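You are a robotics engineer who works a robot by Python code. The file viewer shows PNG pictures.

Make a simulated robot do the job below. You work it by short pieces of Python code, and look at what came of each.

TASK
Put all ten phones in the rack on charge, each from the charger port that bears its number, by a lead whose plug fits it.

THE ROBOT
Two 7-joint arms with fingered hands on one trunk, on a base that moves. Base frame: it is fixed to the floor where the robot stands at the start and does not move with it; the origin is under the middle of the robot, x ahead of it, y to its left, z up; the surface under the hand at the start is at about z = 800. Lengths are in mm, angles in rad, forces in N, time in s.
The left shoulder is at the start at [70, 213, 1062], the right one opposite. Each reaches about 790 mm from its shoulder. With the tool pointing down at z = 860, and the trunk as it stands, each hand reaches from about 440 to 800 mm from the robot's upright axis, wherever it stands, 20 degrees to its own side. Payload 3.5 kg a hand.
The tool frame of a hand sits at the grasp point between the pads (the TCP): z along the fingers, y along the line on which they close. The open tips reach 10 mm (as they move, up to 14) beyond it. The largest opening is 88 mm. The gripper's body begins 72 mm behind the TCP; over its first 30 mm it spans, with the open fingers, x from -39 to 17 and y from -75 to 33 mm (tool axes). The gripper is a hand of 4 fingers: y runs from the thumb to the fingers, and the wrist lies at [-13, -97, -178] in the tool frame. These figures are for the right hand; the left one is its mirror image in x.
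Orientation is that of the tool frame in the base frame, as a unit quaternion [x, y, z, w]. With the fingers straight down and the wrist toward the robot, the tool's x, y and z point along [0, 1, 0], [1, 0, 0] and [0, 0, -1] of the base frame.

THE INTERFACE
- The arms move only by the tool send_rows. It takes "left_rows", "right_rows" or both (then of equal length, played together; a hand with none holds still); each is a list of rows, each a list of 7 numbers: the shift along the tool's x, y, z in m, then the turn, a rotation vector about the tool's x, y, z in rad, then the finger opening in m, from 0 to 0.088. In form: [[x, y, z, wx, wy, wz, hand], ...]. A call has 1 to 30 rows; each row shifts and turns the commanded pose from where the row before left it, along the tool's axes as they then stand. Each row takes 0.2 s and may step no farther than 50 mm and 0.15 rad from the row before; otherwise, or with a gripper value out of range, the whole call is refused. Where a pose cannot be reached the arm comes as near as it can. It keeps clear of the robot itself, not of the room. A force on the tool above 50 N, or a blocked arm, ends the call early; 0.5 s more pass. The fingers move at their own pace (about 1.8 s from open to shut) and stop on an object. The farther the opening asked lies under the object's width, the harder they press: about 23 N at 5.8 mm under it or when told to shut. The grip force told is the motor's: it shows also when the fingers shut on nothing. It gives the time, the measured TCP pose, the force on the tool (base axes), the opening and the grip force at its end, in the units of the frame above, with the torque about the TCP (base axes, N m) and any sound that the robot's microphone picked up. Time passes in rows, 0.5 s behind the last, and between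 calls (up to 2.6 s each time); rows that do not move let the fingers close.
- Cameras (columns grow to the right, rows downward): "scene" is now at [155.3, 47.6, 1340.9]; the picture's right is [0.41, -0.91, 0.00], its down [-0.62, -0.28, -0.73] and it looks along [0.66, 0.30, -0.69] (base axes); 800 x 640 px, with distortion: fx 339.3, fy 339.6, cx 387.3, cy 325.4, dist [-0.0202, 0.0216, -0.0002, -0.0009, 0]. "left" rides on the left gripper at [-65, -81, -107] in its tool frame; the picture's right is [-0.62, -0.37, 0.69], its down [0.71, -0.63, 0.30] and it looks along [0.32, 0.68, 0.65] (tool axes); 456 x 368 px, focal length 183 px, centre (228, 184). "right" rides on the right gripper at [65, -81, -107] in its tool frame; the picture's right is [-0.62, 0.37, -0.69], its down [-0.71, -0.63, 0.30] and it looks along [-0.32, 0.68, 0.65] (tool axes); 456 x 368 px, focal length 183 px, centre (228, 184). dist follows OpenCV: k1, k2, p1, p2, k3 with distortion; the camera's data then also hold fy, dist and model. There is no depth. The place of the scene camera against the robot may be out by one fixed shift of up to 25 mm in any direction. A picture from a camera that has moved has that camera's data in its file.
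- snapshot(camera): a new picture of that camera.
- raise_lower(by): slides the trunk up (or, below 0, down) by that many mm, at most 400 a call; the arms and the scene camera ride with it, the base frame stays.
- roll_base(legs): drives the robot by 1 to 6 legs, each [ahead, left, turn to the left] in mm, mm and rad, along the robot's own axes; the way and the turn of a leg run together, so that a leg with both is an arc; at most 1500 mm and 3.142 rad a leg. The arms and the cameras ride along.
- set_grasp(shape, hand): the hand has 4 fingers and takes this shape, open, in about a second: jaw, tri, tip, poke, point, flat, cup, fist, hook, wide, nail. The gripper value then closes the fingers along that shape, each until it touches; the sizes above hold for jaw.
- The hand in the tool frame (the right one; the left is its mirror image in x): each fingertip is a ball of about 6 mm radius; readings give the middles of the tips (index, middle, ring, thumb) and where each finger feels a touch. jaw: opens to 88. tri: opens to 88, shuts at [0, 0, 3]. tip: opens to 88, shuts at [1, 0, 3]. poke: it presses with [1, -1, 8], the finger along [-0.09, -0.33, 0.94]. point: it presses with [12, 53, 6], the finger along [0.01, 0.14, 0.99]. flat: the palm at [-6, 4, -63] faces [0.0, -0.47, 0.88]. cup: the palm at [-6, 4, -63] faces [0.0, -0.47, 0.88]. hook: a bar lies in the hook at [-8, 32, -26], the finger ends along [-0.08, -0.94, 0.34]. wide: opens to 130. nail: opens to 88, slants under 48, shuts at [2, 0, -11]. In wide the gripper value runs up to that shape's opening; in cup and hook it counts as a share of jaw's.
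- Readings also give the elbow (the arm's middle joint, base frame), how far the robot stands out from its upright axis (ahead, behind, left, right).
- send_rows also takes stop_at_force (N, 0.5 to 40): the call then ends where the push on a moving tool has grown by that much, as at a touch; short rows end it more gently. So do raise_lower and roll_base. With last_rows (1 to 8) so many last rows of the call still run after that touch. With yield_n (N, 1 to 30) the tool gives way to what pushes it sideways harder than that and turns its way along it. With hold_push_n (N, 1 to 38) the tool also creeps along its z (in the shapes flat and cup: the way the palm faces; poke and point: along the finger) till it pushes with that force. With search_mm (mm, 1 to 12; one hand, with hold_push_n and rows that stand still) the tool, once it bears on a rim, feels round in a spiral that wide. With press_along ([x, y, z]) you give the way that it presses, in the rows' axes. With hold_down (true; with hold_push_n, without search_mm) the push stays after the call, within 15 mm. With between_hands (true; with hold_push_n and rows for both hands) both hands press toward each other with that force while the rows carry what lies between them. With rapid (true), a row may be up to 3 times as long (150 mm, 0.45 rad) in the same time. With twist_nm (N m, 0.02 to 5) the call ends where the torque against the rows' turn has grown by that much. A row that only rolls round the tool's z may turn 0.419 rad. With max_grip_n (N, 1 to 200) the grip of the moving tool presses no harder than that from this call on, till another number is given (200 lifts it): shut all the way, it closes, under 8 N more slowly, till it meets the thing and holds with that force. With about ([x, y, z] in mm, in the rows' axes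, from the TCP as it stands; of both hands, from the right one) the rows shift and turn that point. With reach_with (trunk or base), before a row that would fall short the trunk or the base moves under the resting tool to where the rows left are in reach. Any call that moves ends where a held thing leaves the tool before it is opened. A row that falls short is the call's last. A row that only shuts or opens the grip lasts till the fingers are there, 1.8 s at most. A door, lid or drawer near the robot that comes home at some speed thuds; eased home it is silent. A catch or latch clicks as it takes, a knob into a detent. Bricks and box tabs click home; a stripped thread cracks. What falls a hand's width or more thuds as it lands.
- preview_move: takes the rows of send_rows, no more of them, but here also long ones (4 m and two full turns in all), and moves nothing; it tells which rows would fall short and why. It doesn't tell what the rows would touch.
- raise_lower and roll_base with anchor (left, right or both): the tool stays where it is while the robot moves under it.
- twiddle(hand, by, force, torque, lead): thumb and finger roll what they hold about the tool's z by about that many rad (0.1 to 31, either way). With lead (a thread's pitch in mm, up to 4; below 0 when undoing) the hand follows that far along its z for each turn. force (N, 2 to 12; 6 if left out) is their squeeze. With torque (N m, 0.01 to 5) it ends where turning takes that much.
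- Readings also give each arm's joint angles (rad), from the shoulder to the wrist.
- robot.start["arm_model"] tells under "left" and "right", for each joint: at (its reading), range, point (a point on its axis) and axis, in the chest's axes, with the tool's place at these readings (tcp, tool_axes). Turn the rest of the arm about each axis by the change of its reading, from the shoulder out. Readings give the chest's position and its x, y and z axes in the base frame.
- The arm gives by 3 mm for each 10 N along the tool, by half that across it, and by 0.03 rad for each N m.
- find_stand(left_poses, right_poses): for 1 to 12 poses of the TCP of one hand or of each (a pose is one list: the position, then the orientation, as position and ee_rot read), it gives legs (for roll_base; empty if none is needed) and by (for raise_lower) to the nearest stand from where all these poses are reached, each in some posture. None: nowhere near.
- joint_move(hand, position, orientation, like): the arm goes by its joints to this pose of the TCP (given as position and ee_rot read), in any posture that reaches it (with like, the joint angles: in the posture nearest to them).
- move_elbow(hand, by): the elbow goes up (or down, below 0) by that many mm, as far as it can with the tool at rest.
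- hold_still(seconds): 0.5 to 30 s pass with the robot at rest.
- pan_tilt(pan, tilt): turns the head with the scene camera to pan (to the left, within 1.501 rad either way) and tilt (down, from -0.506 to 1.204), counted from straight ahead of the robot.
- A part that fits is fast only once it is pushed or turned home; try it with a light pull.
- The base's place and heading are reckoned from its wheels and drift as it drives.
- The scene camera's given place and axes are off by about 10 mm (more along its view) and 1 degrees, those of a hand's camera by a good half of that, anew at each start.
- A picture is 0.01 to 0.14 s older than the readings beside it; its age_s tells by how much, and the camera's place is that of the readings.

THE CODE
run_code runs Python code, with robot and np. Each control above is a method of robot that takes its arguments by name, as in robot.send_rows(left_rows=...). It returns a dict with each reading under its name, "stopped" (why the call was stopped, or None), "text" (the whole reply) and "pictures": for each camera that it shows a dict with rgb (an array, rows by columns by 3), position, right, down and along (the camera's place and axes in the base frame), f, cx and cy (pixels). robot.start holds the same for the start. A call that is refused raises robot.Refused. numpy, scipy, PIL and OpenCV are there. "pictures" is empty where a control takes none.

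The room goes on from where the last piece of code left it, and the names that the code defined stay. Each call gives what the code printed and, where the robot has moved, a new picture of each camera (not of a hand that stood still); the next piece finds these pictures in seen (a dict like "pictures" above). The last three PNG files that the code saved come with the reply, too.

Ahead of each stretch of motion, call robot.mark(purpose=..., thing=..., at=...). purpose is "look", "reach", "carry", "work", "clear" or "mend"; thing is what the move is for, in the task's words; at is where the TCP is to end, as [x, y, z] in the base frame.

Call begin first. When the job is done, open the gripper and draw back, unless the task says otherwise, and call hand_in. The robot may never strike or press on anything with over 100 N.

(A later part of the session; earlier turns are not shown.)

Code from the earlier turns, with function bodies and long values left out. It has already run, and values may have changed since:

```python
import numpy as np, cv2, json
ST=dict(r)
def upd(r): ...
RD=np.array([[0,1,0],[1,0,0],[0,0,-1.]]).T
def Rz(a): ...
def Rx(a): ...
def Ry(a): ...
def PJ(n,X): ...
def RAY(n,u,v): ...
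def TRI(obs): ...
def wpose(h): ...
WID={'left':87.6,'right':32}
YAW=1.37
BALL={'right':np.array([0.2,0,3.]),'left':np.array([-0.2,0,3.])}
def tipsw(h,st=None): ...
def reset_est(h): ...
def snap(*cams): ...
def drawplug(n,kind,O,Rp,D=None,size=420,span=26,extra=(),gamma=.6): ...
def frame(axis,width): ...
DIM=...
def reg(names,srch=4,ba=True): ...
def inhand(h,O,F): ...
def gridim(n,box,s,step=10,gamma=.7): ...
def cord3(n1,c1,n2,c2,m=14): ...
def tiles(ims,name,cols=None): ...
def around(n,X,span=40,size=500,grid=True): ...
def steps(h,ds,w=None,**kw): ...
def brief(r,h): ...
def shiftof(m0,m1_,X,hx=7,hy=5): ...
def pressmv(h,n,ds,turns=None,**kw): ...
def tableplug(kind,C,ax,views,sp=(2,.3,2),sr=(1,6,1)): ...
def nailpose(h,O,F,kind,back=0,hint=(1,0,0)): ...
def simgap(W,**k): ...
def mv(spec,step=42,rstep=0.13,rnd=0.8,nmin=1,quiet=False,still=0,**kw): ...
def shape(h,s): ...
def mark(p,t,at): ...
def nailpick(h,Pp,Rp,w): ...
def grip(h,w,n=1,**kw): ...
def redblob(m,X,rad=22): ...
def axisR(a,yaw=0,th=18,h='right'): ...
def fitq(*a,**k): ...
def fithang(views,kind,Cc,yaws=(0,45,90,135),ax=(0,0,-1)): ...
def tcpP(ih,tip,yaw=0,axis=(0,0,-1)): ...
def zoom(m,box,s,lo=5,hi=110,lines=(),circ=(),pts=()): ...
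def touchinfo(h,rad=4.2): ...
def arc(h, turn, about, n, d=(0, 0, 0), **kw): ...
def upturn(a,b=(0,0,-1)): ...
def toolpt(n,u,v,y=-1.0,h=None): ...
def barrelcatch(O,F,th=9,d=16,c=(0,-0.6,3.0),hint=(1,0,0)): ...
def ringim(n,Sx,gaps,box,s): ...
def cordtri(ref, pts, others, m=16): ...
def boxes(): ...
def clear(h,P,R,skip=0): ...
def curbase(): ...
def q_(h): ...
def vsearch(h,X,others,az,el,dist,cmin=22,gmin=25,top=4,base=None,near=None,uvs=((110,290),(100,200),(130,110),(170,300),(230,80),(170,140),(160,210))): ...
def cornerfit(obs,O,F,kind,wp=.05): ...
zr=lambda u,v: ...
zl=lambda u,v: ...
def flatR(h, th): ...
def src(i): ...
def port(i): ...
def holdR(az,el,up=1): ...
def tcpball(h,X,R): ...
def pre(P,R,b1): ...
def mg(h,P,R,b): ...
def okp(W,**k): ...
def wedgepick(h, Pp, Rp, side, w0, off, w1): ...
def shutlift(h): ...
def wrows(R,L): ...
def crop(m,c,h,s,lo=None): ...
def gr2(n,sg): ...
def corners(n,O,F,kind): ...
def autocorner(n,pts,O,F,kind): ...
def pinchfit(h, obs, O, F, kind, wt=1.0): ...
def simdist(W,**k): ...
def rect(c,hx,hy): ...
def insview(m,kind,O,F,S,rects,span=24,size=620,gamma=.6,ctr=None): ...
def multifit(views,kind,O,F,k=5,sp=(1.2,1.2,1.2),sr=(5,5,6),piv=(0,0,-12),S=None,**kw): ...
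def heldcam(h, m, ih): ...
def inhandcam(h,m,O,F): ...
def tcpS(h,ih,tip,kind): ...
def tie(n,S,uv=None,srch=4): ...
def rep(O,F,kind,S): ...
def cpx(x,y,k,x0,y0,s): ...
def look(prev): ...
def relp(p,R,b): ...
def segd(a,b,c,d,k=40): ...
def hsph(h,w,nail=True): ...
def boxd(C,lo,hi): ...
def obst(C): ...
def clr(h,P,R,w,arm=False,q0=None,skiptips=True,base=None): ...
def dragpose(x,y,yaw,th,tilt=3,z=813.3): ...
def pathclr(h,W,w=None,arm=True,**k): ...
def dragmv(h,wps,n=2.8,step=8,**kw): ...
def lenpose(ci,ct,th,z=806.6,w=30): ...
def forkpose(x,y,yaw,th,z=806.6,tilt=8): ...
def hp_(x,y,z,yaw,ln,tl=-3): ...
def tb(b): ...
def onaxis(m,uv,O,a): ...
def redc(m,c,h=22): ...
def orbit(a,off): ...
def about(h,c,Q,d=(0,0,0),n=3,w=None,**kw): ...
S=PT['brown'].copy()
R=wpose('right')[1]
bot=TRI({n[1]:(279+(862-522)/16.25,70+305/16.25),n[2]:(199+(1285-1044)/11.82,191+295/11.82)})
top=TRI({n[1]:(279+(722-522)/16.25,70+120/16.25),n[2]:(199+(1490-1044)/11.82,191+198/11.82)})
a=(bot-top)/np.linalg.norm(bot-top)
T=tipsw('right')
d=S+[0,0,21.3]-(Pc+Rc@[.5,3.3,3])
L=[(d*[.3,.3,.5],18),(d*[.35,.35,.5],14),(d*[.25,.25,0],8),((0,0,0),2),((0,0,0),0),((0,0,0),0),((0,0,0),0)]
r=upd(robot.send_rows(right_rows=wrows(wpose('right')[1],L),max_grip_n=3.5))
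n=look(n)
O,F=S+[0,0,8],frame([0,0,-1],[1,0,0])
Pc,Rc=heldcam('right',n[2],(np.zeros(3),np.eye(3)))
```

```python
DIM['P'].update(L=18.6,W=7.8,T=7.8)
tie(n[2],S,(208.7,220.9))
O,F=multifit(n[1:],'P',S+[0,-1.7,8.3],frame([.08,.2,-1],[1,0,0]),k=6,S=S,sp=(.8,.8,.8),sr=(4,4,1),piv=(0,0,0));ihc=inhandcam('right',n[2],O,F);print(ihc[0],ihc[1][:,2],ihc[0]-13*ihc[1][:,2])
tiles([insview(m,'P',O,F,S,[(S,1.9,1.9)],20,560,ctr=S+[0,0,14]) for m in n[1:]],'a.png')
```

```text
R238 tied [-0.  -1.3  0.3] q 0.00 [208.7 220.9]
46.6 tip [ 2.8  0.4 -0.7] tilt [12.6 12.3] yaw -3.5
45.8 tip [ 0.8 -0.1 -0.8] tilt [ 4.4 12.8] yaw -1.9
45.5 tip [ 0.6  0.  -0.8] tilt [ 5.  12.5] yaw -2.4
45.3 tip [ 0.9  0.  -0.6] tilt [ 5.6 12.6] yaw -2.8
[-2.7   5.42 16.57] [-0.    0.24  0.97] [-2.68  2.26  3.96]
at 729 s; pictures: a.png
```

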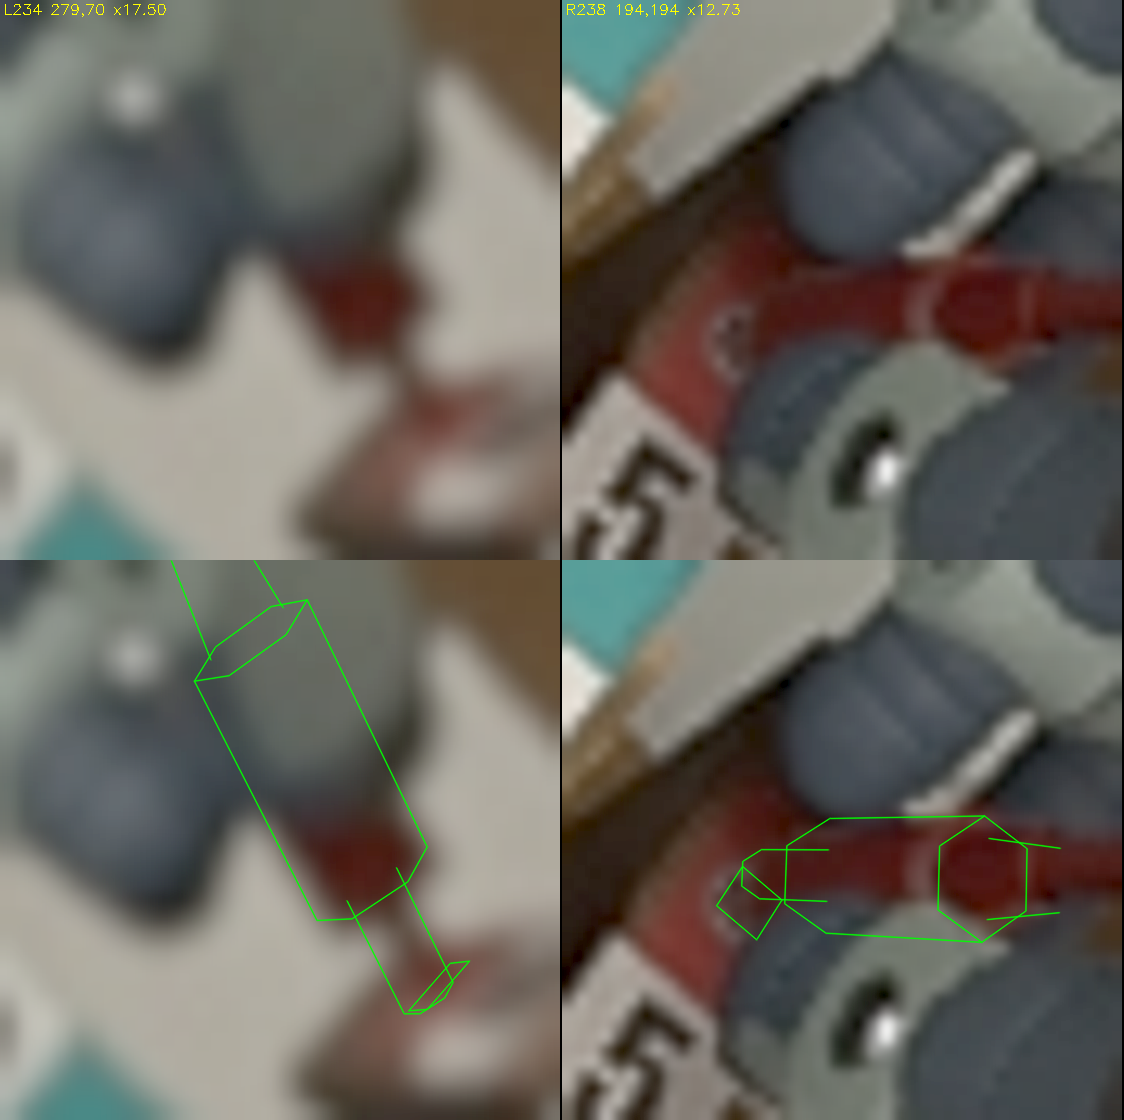

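```python
F=frame([.08,.22,-1],[1,0,0]);O=S+[.7,0,-.8]-9.3*F[:,2];ihc=inhandcam('right',n[2],O,F);gp=ihc[0]-13*ihc[1][:,2];print(gp,O-13*F[:,2]-S)
r=steps('right',[[.3,1,-.5],[.3,1.4,0],[.2,1.4,0],[0,0,0]])
n=look(n);print(ST['right_fingertips']);Pc,Rc=heldcam('right',n[2],(np.zeros(3),np.eye(3)));print(Pc+Rc@gp-S)
O,F=S+[0,0,8.3],frame([0,0,-1],[1,0,0])
tiles([insview(m,'P',O,F,S,[(S,1.9,1.9)],20,560,ctr=S+[0,0,14]) for m in n[1:]],'a.png')
```

```text
[-3.04  3.28  3.49] [-1.04 -4.78 20.91]
right [686.2 377.6 946.7] F [-0.5, -0.7, 1.4] w 6.1 g 3.0 t 729.9  ['right_touch: [[3.7, 5.1, 2.8], [-3.6, 5.7, 7.7], -, [-0.8, -1.8, 1.1]]']
   moved [ 2.52  2.73 -0.47]
snap ['S173', 'L235', 'R239']
{'S173': (16, array([0., 0., 0., 0., 0., 0.])), 'L235': (7, array([0., 0., 0., 0., 0., 0.])), 'R239': (0, array([0., 0., 0., 0., 0., 0.]))}
[[7.2, 7.4, 2.8], [-8.8, 9.1, 3.3], [-21.0, -4.7, -50.3], [-0.3, -6.8, 2.3]]
[ 1.27 -1.9  20.46]
at 730 s; pictures: scene, right, a.png
```

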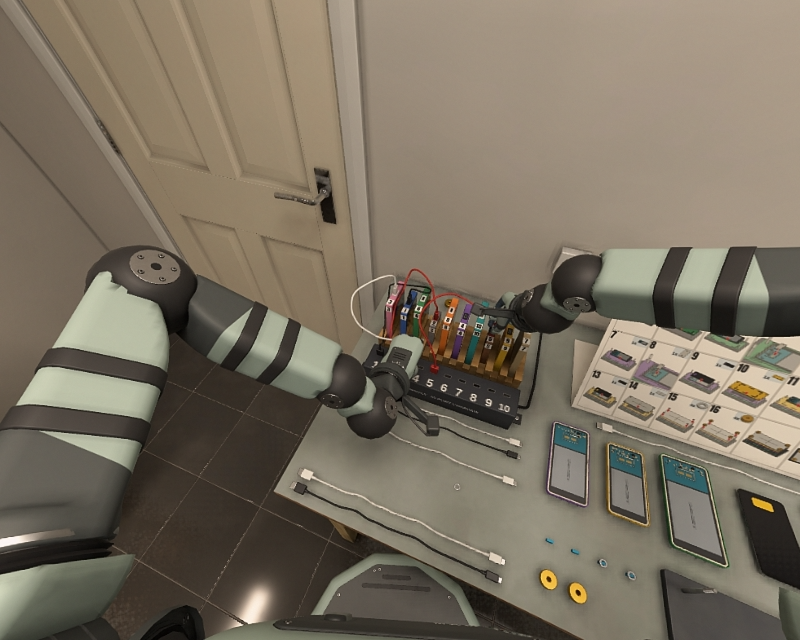

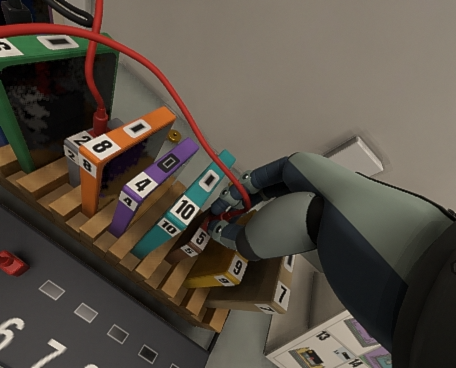

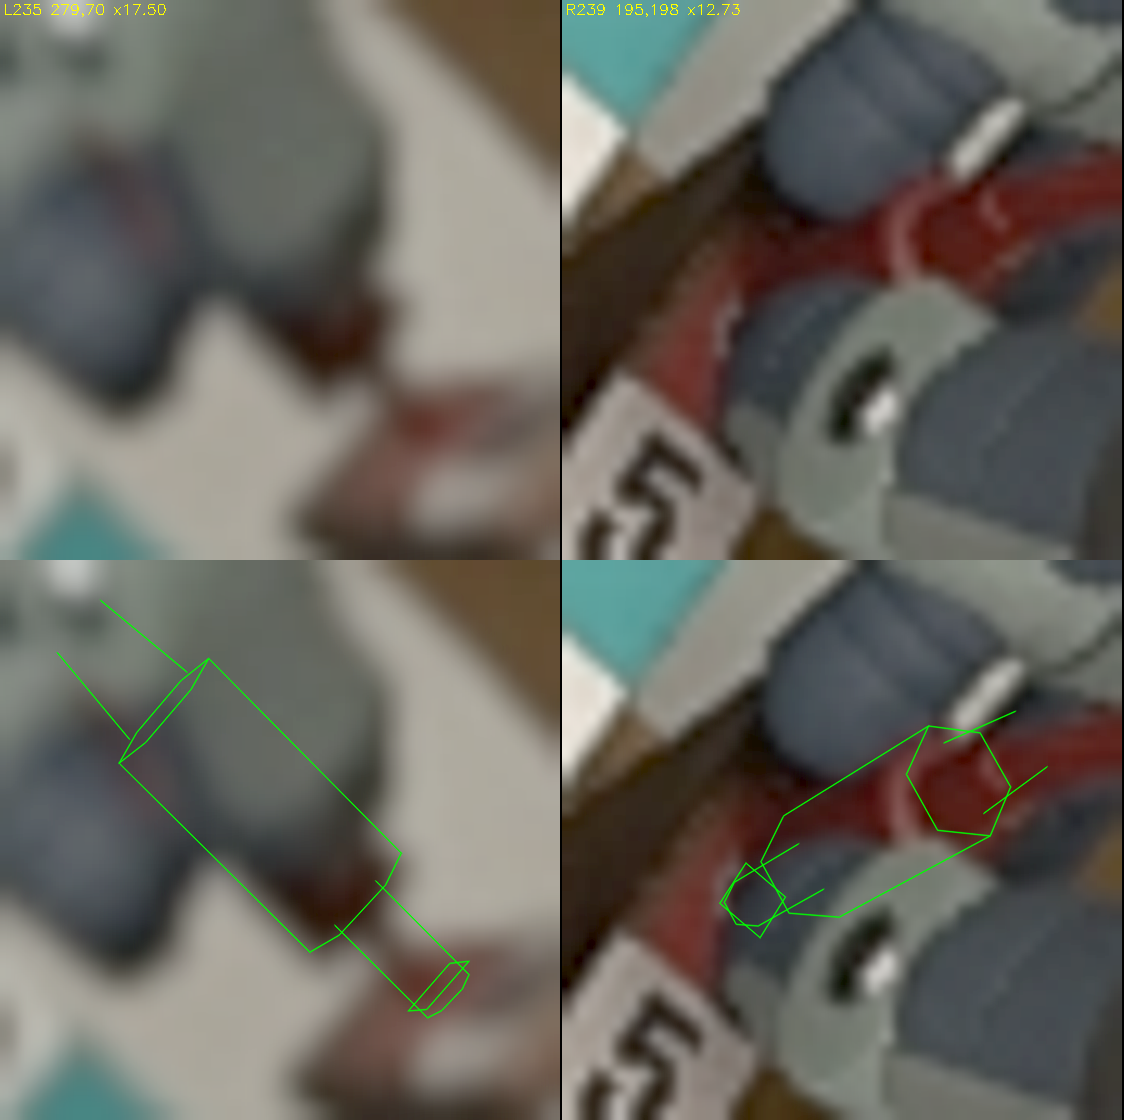

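```python
mark('work','barrel plug into phone 5',wpose('right')[0]+[0,0,-8])
r=pressmv('right',5,[[0,-.3,0]]+[[0,0,0]]*6,max_grip_n=4.5)
n=look(n);print(ST['right_fingertips']);Pc,Rc=heldcam('right',n[2],(np.zeros(3),np.eye(3)));print(Pc+Rc@[0,3.5,3]-S)
O,F=S+[0,0,8.3],frame([0,0,-1],[1,0,0])
tiles([insview(m,'P',O,F,S,[(S,1.9,1.9)],20,560,ctr=S+[0,0,14]) for m in n[1:]],'a.png')
```

```text
right [684.9 377.2 946. ] F [1.7, -0.9, 3.9] w 6.4 g 4.9 t 731.6  ['right_mean force: [0.73, -0.73, 3.78]', 'right_touch: [[4.2, 4.7, 1.9], [-4.1, 7.2, 7.6], -, [0.0, -3.0, 1.2]]']
   moved [-1.08 -0.53 -0.71]
snap ['S174', 'L236', 'R240']
{'S174': (16, array([0., 0., 0., 0., 0., 0.])), 'L236': (7, array([0., 0., 0., 0., 0., 0.])), 'R240': (0, array([0., 0., 0., 0., 0., 0.]))}
[[7.2, 7.4, 2.8], [-8.8, 9.1, 3.3], [-21.2, -4.9, -52.6], [0.9, -7.0, 2.6]]
[ 0.65  1.27 20.65]
at 732 s; pictures: scene, a.png
```

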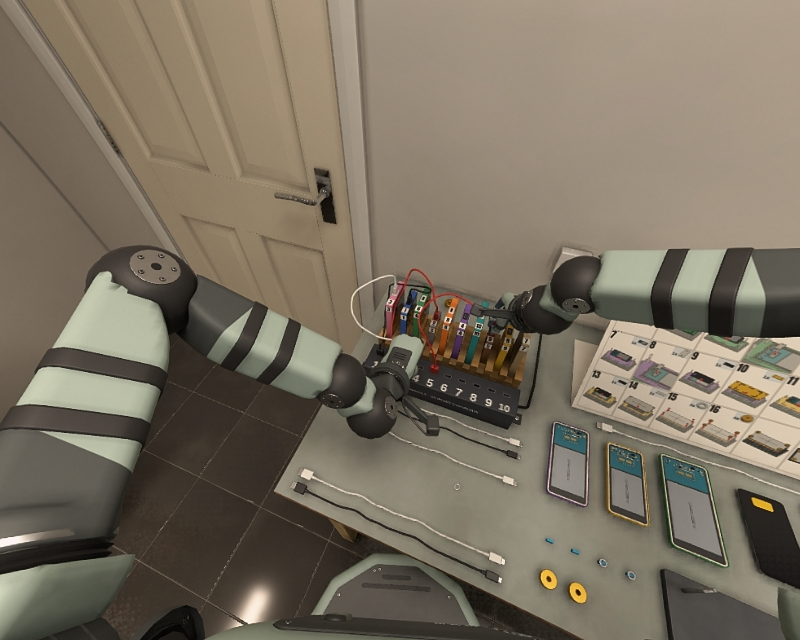

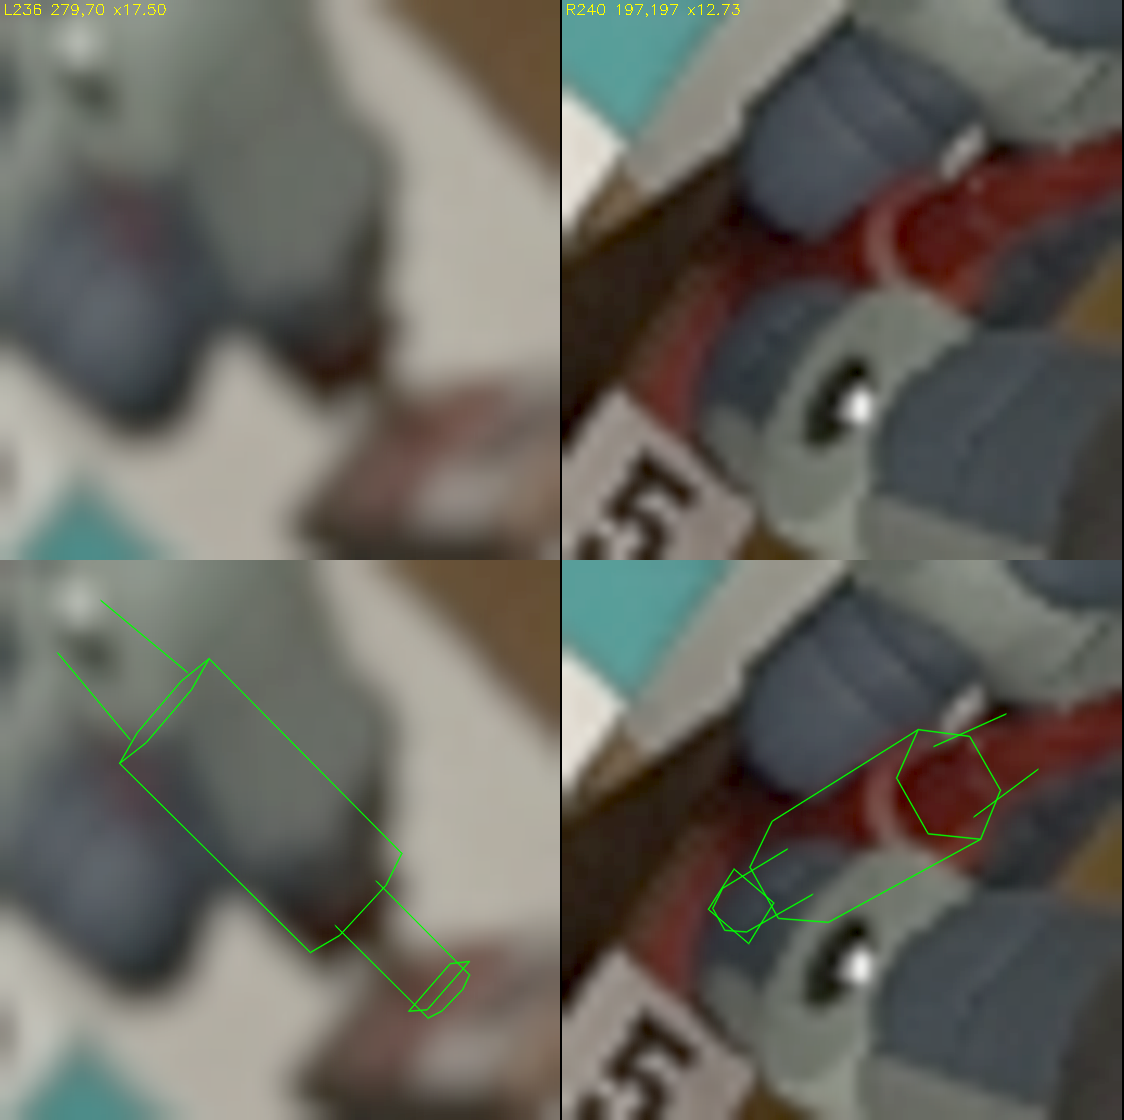

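```python
r=pressmv('right',7.5,[[.5,-.4,0],[.2,-.2,0]]+[[0,0,0]]*4,max_grip_n=6.5)
n=look(n);print(ST['right_fingertips']);Pc,Rc=heldcam('right',n[2],(np.zeros(3),np.eye(3)));print(Pc+Rc@[0,3.5,3]-S)
O,F=S+[0,0,8.3],frame([0,0,-1],[1,0,0])
tiles([insview(m,'P',O,F,S,[(S,1.9,1.9)],20,560,ctr=S+[0,0,14]) for m in n[1:]],'a.png')
```

```text
right [687.7 378.6 943.5] F [1.8, -1.5, 5.9] w 6.0 g 6.4 t 733.0  ['right_mean force: [1.13, -0.77, 5.76]', 'right_touch: [[5.4, 6.7, 1.8], [-4.2, 5.6, 7.0], -, [1.3, -0.6, 1.5]]']
   moved [ 2.37  0.56 -2.28]
snap ['S175', 'L237', 'R241']
{'S175': (15, array([0., 0., 0., 0., 0., 0.])), 'L237': (7, array([0., 0., 0., 0., 0., 0.])), 'R241': (0, array([0., 0., 0., 0., 0., 0.]))}
[[7.9, 7.8, 2.8], [-7.5, 9.0, 3.1], [-20.6, -3.5, -55.1], [0.6, -5.5, 1.4]]
[ 3.24  2.26 17.66]
at 733 s; pictures: scene, right, a.png
```

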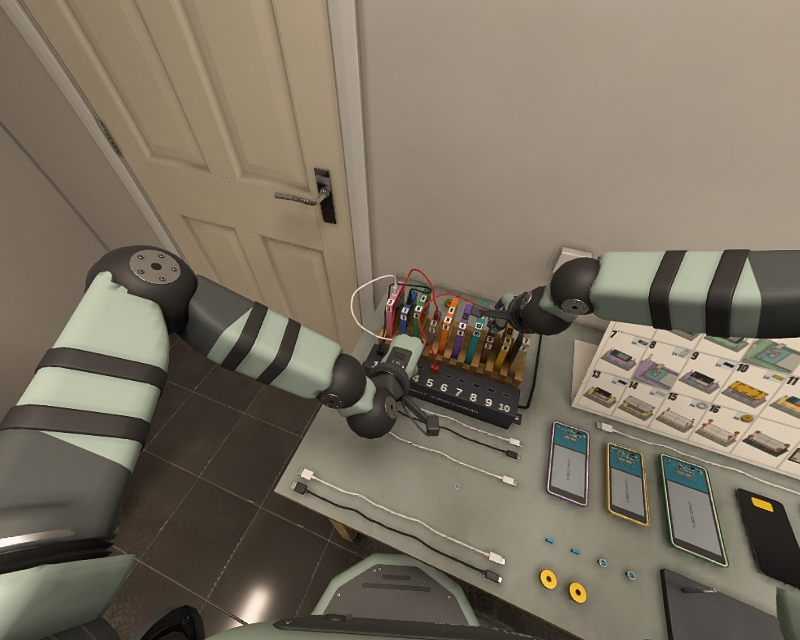

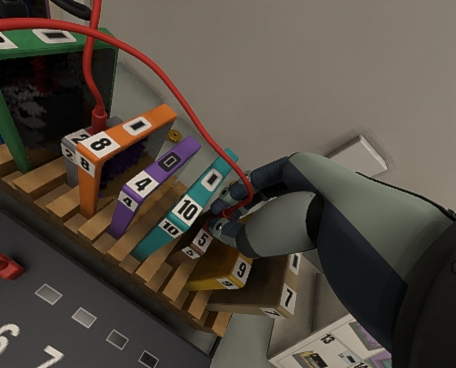

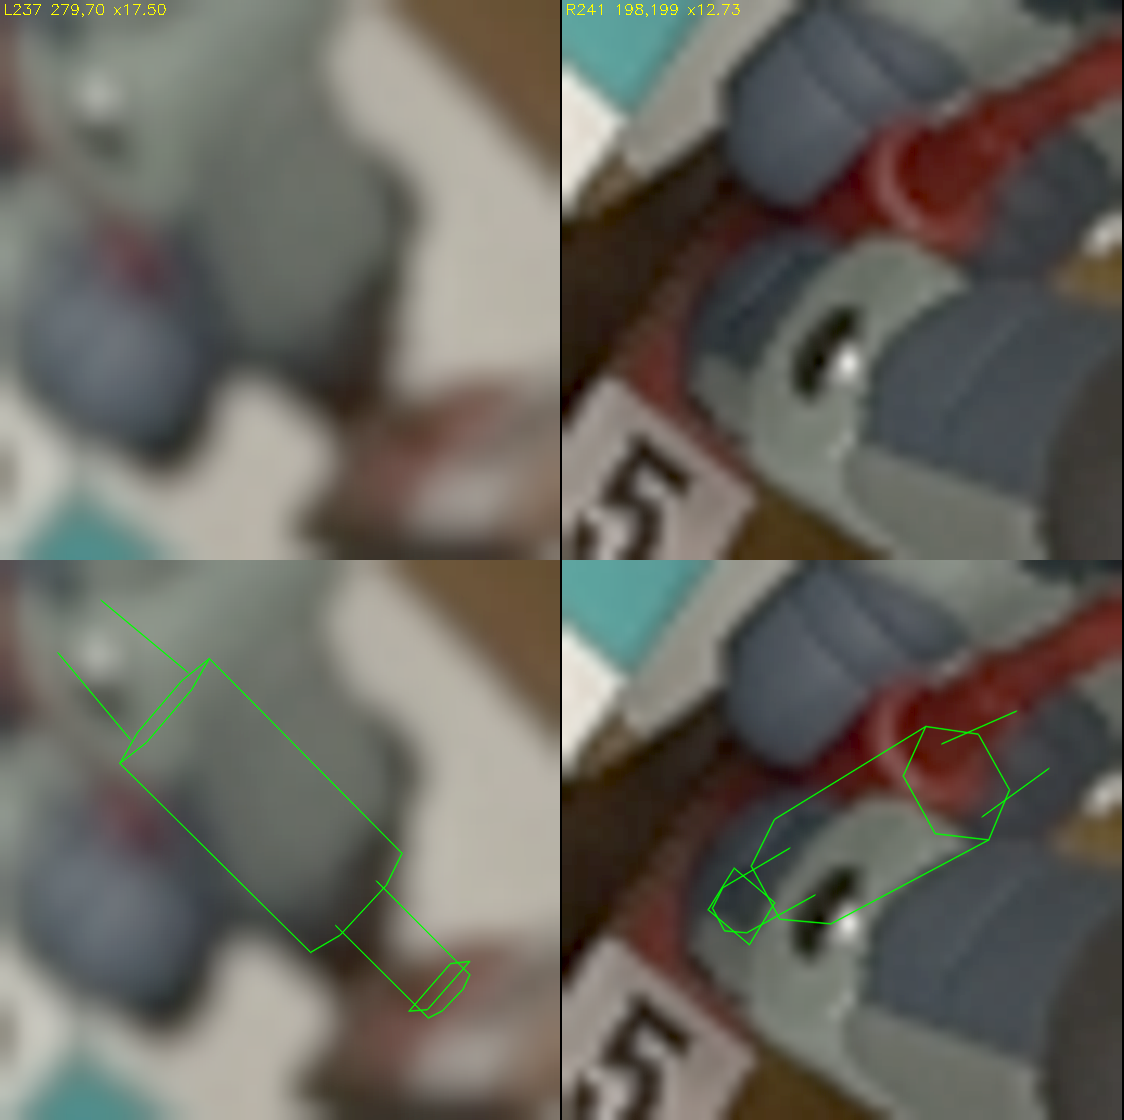

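```python
r=pressmv('right',7.5,[[-.6,-.55,0]]*4+[[0,0,0]]*3)
n=look(n);print(ST['right_fingertips']);Pc,Rc=heldcam('right',n[2],(np.zeros(3),np.eye(3)));print(Pc+Rc@[0,3.5,3]-S,[l for l in r['text'].split('\n') if 'hear' in l or 'right_wrist_torque' in l])
O,F=S+[0,0,7],frame([0,0,-1],[1,0,0])
tiles([insview(m,'P',O,F,S,[(S,1.9,1.9)],20,560,ctr=S+[0,0,14]) for m in n[1:]],'a.png')
```

```text
right [685.4 374.7 939.4] F [1.9, -1.8, 5.7] w 5.9 g 6.6 t 734.6  ['right_mean force: [2.52, -1.12, 6.11]', 'right_touch: [[4.4, 6.9, 3.8], [-4.4, 7.2, 6.9], -, [1.3, 0.2, 0.6]]']
   moved [-2.54 -4.31 -3.37]
snap ['S176', 'L238', 'R242']
{'S176': (15, array([0., 0., 0., 0., 0., 0.])), 'L238': (7, array([0., 0., 0., 0., 0., 0.])), 'R242': (0, array([0., 0., 0., 0., 0., 0.]))}
[[7.9, 7.8, 2.8], [-7.5, 9.0, 3.1], [-20.6, -3.5, -55.1], [0.9, -4.7, 0.6]]
[ 0.98 -1.54 14.02] ['right_wrist_torque: [0.02, -0.03, -0.03]']
at 735 s; pictures: scene, a.png
```

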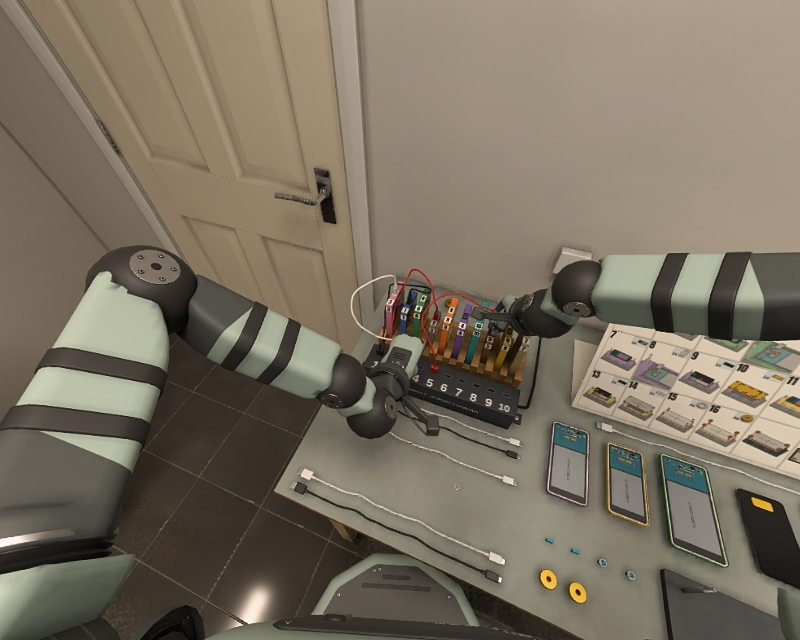

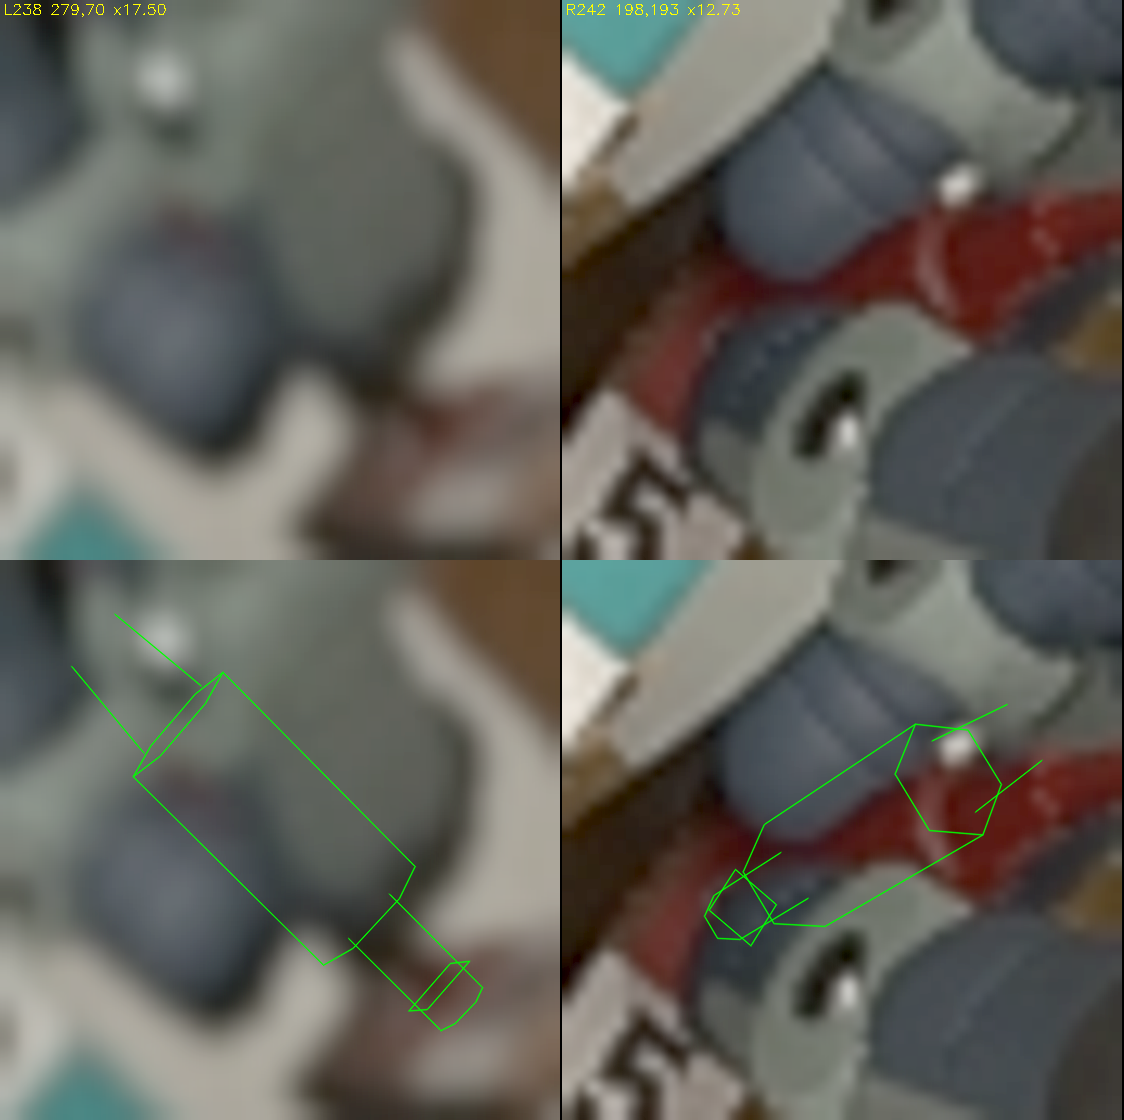

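```python
Q=np.array([522,372,968.]);Rq=Rz(30)@RD@Ry(13)
mark('mend','barrel plug of the red lead',Q)
r=steps('right',[[0,1,3],[0,1,4],[0,.5,5]],max_grip_n=4)
P,R=wpose('right');Pl=np.array([505,500,1010.]);Rl=Rz(-30)@Rx(-25)@Ry(-10)@RD;Pw=wpose('left')
W={'right':[(P+[-3,-2,40],R,0,22),(np.array([635,362,1010.]),Rz(12)@RD@Ry(13),0),(np.array([565,362,995.]),Rz(24)@RD@Ry(13),0),(Q,Rq,0,20)],
   'left':[(Pw[0]+[-45,10,12],Pw[1],22),(np.array([490,525,975.]),Rz(-15)@Rx(-12)@Ry(-20)@RD,24),(np.array([500,520,1040.]),Rz(-32)@Rx(-35)@Ry(-8)@RD,26)]}
simgap(W,step=28)
if okp(W,step=28):
    r=mv(W,step=28,still=2);n=snap('scene','left','right');reg(n);print(ST['right_fingertips'])
    tiles([around(n[0],np.array([560,420,980.]),130,760)],'a.png')
```

```text
right [684.3 377.2 947.1] F [0.6, -0.9, 0.0] w 3.3 g 3.3 t 735.7  ['right_touch: [[3.7, 4.3, 2.9], [-4.0, 6.8, 8.5], -, [-0.4, -1.9, 1.7]]']
   moved [-1.35  2.    7.98]
gaps [81, 102, 117, 126, 134, 136, 139, 135, 126, 121, 118]
right [ 640.7  363.9 1005.2] F [-0.4, 0.1, 0.3] w 0.0 g 3.4 t 737.4 stopped in row 6 (right hand): the held thing left the tool; the comma []
   err [118.8  -7.2  37.2] [ -0.1   0.3 -18.4] q [2.2, 0.7, 0.9, 2.0, 0.8, 0.3, -0.1]
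left [502.4 518.9 960. ] F [0.5, -0.3, -0.1] w 23.1 g 0.1 t 737.4 stopped in row 6 (right hand): the held thing left the tool; the comma []
   err [  2.4  -1.1 -80. ] [ 21.5 -22.8  28.4] q [2.2, 0.1, 0.3, 2.3, -0.5, 1.0, -0.8]
snap ['S177', 'L239', 'R243']
{'S177': (17, array([-0.2, -0. ,  0.1,  0.1, -1.2,  0.1])), 'L239': (12, array([-0.6, -0.6,  0.4,  0.6, -0.8,  0. ])), 'R243': (9, array([-0.1, -0.2, -0.5,  0.2, -0.6,  0. ]))}
[[7.2, 4.7, 4.1], [-6.3, 4.3, 4.2], [-21.1, -5.5, -47.0], [0.0, -4.4, 2.0]]
at 737 s; pictures: scene, right, left, a.png
```

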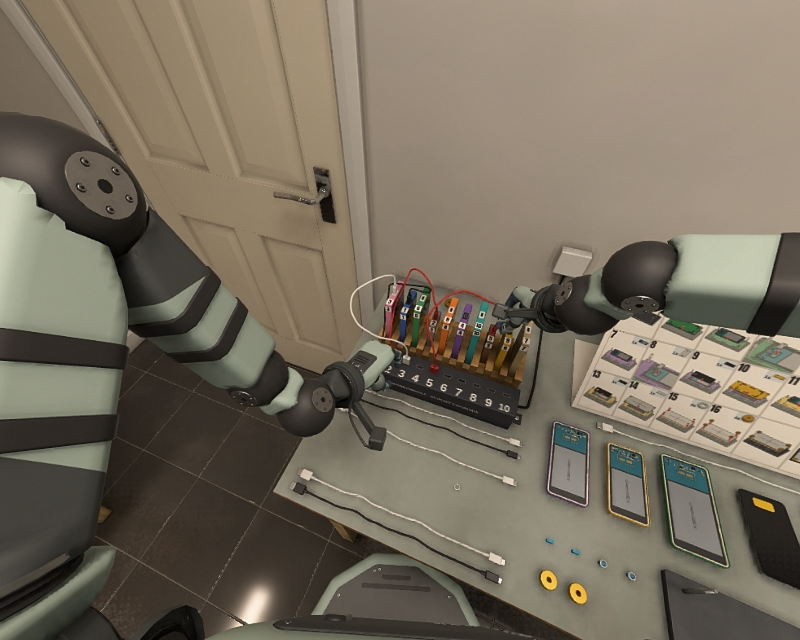

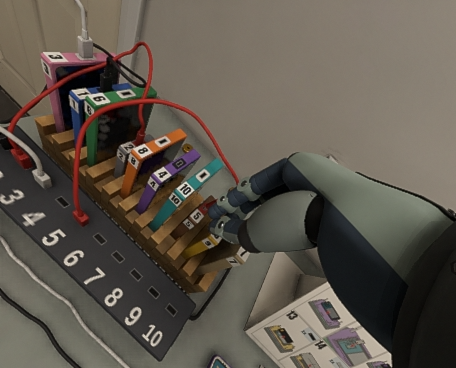

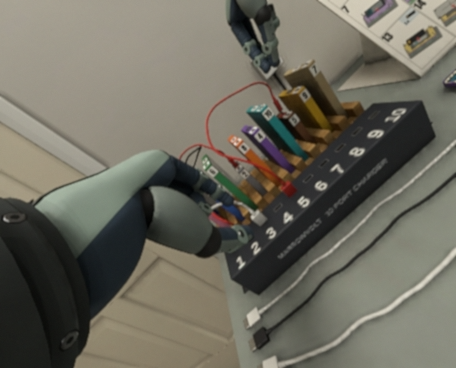

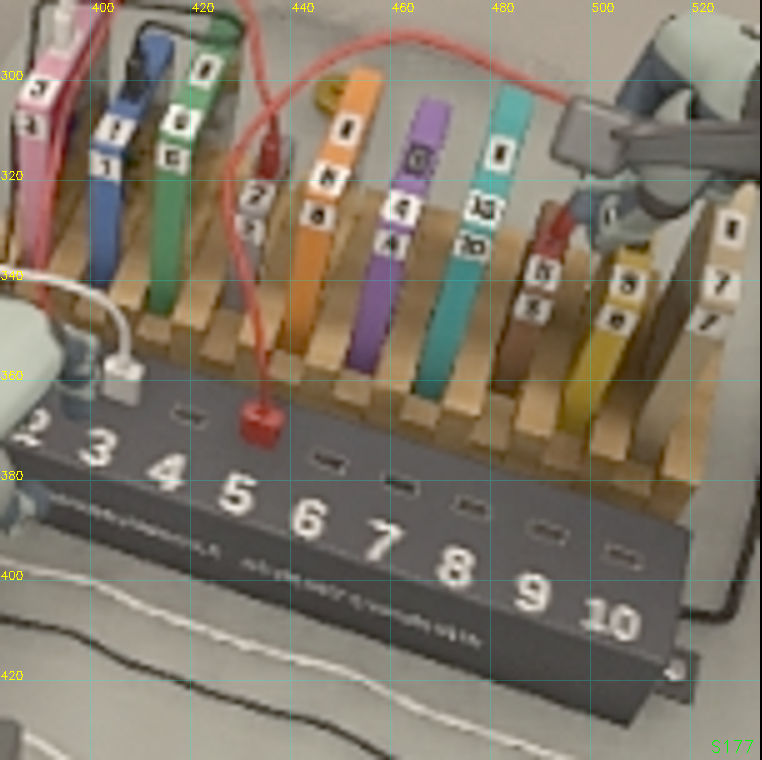

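```python
n=snap('scene','left','right');reg(n)
O,F=S+[0,0,4],frame([0,0,-1],[1,0,0])
tiles([insview(m,'P',O,F,S,[(S,1.9,1.9)],26,520,ctr=S+[0,0,14]) for m in n],'a.png')
```

```text
snap ['S178', 'L240', 'R244']
{'S178': (17, array([-0.2, -0. ,  0.1,  0.1, -1.2,  0.1])), 'L240': (12, array([-0.6, -0.6,  0.4,  0.6, -0.8, -0. ])), 'R244': (9, array([-0.1, -0.2, -0.4,  0.1, -0.6,  0. ]))}
at 737 s; pictures: a.png
```

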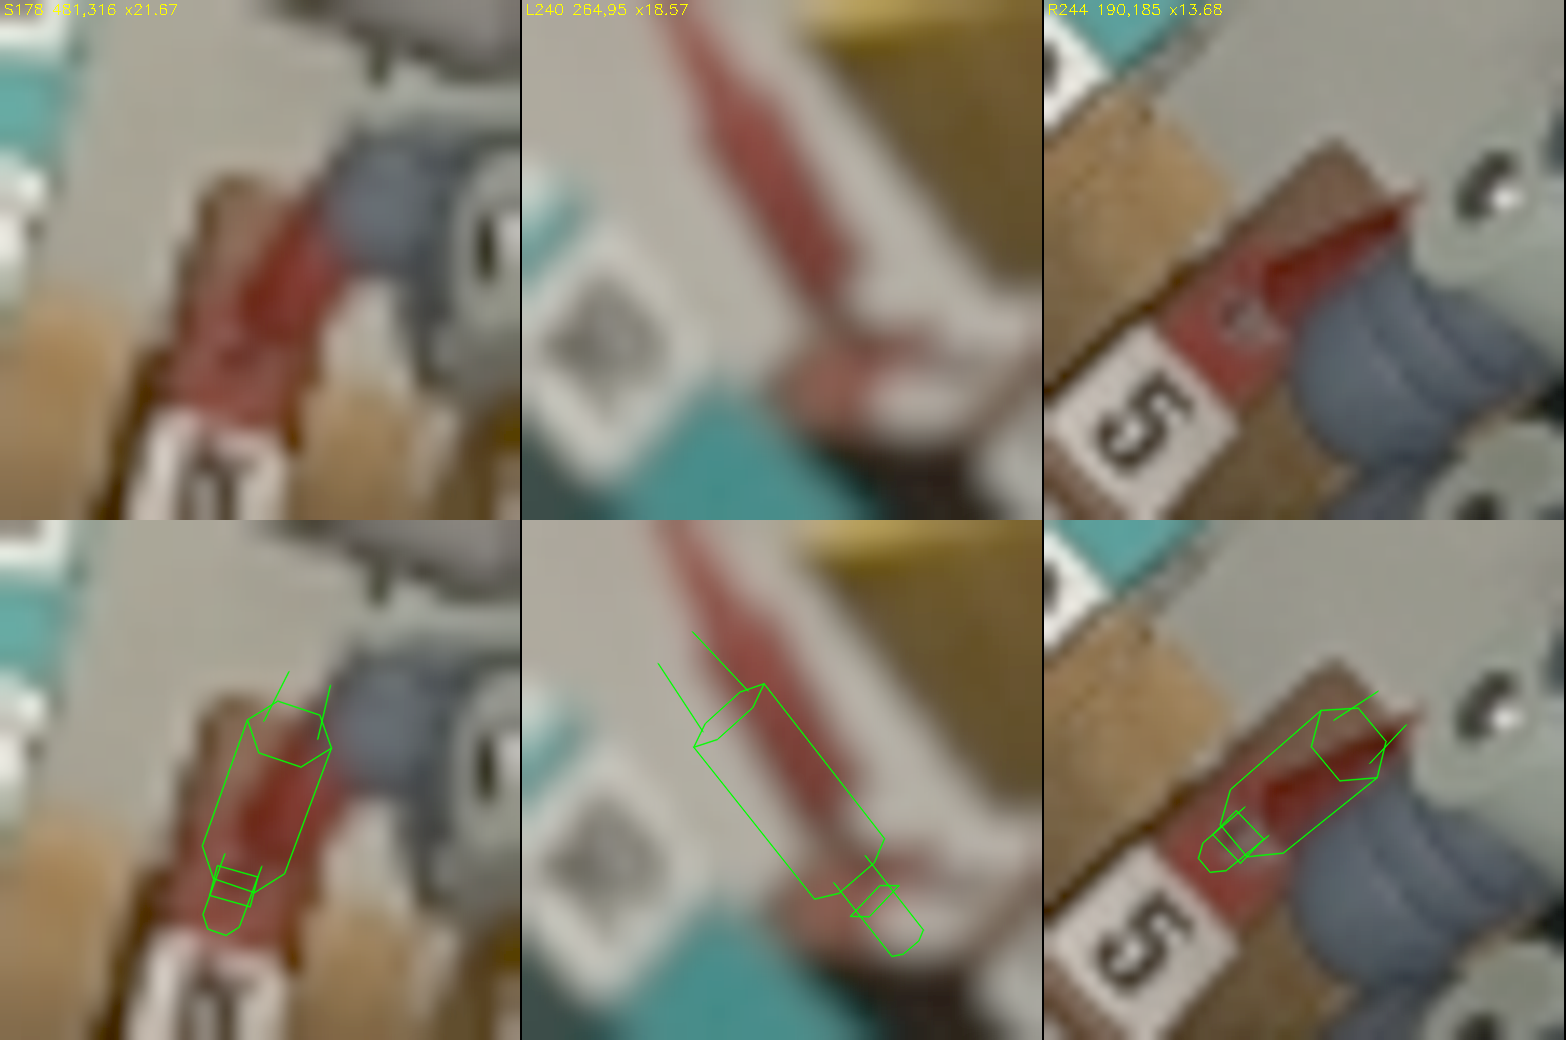

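```python
tie(n[2],S,(204.7,208.5));tie(n[0],S,(491.8,332.5))
O,F=multifit(n,'P',S+[.5,-2,8],frame([-.1,.22,-1],[1,0,0]),k=6,S=S,sp=(1,1,1),sr=(4,4,1),piv=(0,0,0));print(O-S,O-14*F[:,2]-S)
tiles([drawplug(n[1],'P',O,F,size=380),drawplug(n[2],'P',O,F,size=380),gridim(n[1],(195,70,295,200),5.8,10,gamma=.8),gridim(n[2],(70,85,260,230),4.5,10,gamma=.7)],'a.png')
```

```text
R244 tied [-0.1  0.8 -0.1] q 0.00 [204.7 208.5]
S178 tied [-0.6 -0.2 -0.5] q 0.00 [491.8 332.5]
80.5 tip [-0.7 -0.2 -0.3] tilt [-3.8  8.9] yaw -0.2
79.6 tip [-0.8 -0.1 -0.8] tilt [-6.3  9.3] yaw 0.1
79.6 tip [-0.9 -0.2 -0.4] tilt [-4.3  8.9] yaw 0.1
79.0 tip [-1.2  0.2 -0.9] tilt [-7.7 10.2] yaw 0.6
[-0.04 -1.66  8.86] [ 0.89 -3.83 22.66]
at 737 s; pictures: a.png
```

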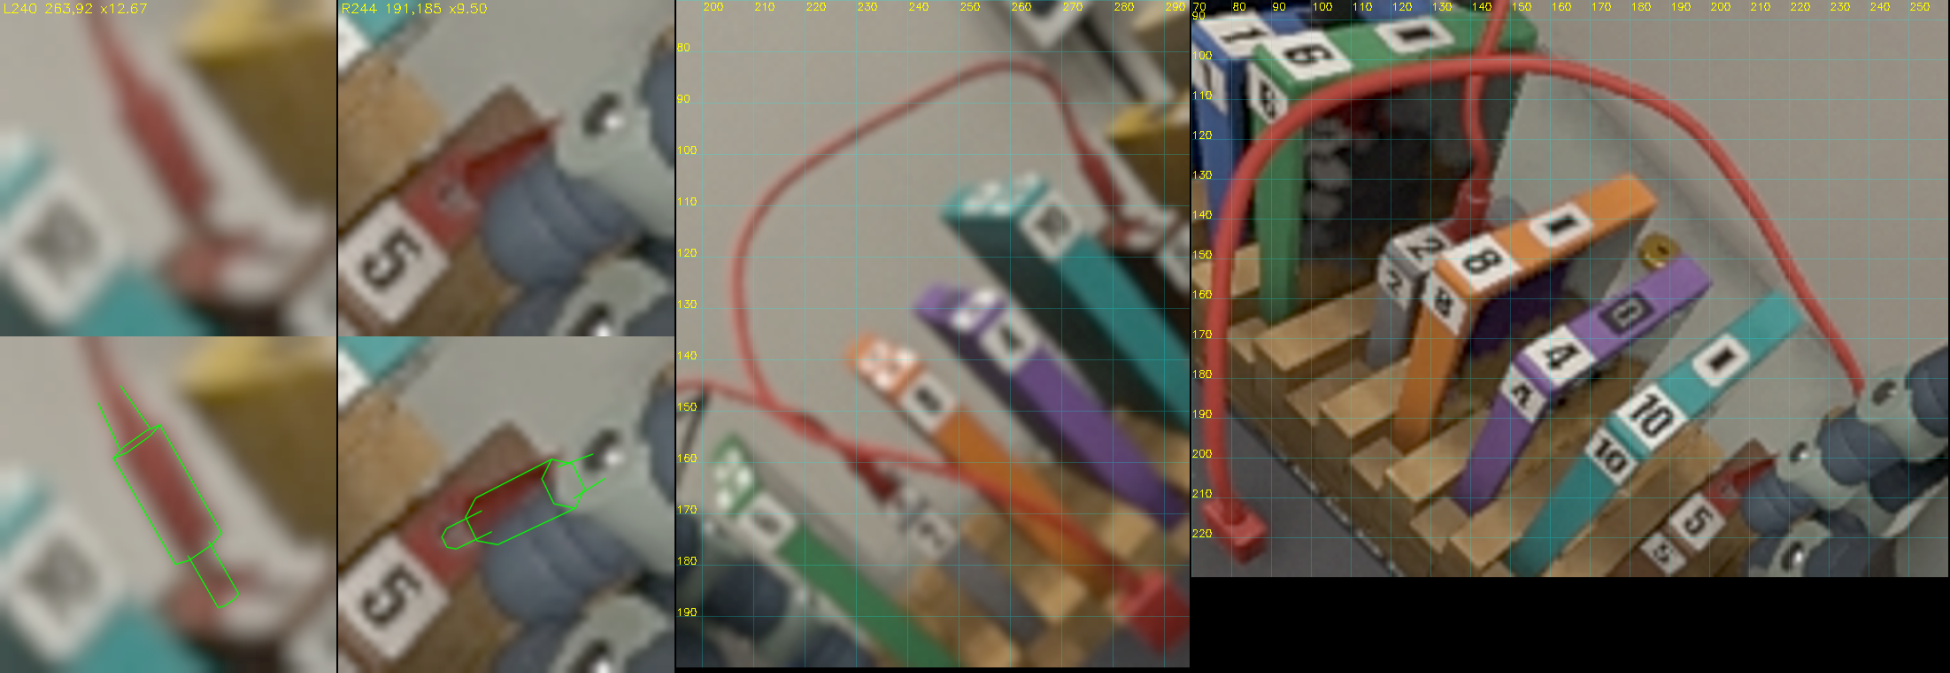

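```python
Cr=cord3(n[1],[(274.5,100.5),(271,92),(267,85.5),(260,82.3),(252,84),(240,90),(226,98),(212,108),(207,122),(208,138),(213,150),(232,158),(255,162),(272,172),(286,183)],n[2],[(222,196),(233,196),(240,190),(236,179),(222,158),(208,133),(195,117),(178,107),(155,101),(125,104),(100,111),(85,125),(78,150),(75,180),(78,210)],m=22)
print(Cr.round(0)[:9])
for h_ in (35,45,55,65): print(h_,PJ(n[1],O-h_*F[:,2]).round(1))
print([ (lambda o,d:(o+d*(694-o[0])/d[0]).round())(*RAY(n[1],u,v)) for u,v in((271,92),(267,85.5),(260,82.3),(252,84),(240,90))])
```

```text
[[ 721.  364.  944.    1.    0.]
 [ 702.  367.  965.    2.   28.]
 [ 699.  367.  981.    0.   45.]
 [ 696.  379.  994.    0.   63.]
 [ 692.  395. 1001.    0.   81.]
 [ 690.  409. 1006.    0.   96.]
 [ 690.  424. 1011.    0.  111.]
 [ 689.  439. 1016.    0.  128.]
 [ 682.  455. 1019.    0.  145.]]
35 [270.1  92.6]
45 [266.9  87.1]
55 [263.7  81.5]
65 [260.4  75.8]
[array([694., 369., 965.]), array([694., 368., 977.]), array([694., 373., 989.]), array([694., 384., 997.]), array([ 694.,  404., 1004.])]
at 737 s; pictures: none, as the robot has not moved
```

```python
Gp=O-14*F[:,2];Rg=Rz(YAW)@RD@Ry(21);cR=np.array([.5,-.5,3.]);Pg=Gp-Rg@cR;print(Pg,Rg.T@F[:,2],BALL['right'],clear('right',Pg,Rg))
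mark('mend','barrel plug of the red lead',Pg)
r=mv({'right':[(np.array([660,340,1003.]),Rz(5)@RD@Ry(19),0),(Pg+[-3,-32,48],Rg,0)]},step=22,quiet=True);shape('right','tip')
W={'right':[(Pg+[0,-22,28],Rg,40),(Pg+[0,-13,8],Rg,24,7)]}
r=mv(W,step=14,still=3);n=snap('scene','left','right');reg(n);print(ST['right_fingertips']);T=tipsw('right')
tiles([drawplug(m,'P',O,F,size=480,span=30,extra=[(T[0],5),(T[3],5),(S,2)]) for m in n],'a.png')
```

```text
[692.44 372.55 947.87] [-0.21 -0.06  0.98] [0.2 0.  3. ] 7.753541841366022
right [691.9 359.3 955.8] F [0.1, -0.2, -0.9] w 23.8 g 0.0 t 742.0  ['right_mean force: [0.1, 0.02, -0.05]']
   err [-1.4 -0.6 -0.2] [-0.1 -0.2 -0.1] q [2.0, 0.7, 0.8, 1.9, 0.6, 0.4, -0.1]
snap ['S179', 'L241', 'R245']
{'S179': (18, array([-0.2,  0. , -0. , -0.1, -1.2,  0.2])), 'L241': (12, array([-0.4,  0.2, -0.1, -0.2, -0.2,  0.2])), 'R245': (0, array([0., 0., 0., 0., 0., 0.]))}
[[-0.2, 16.5, 2.9], [-8.0, -3.6, -40.6], [-20.9, -5.5, -46.7], [0.3, -18.7, 3.3]]
at 742 s; pictures: scene, right, a.png
```

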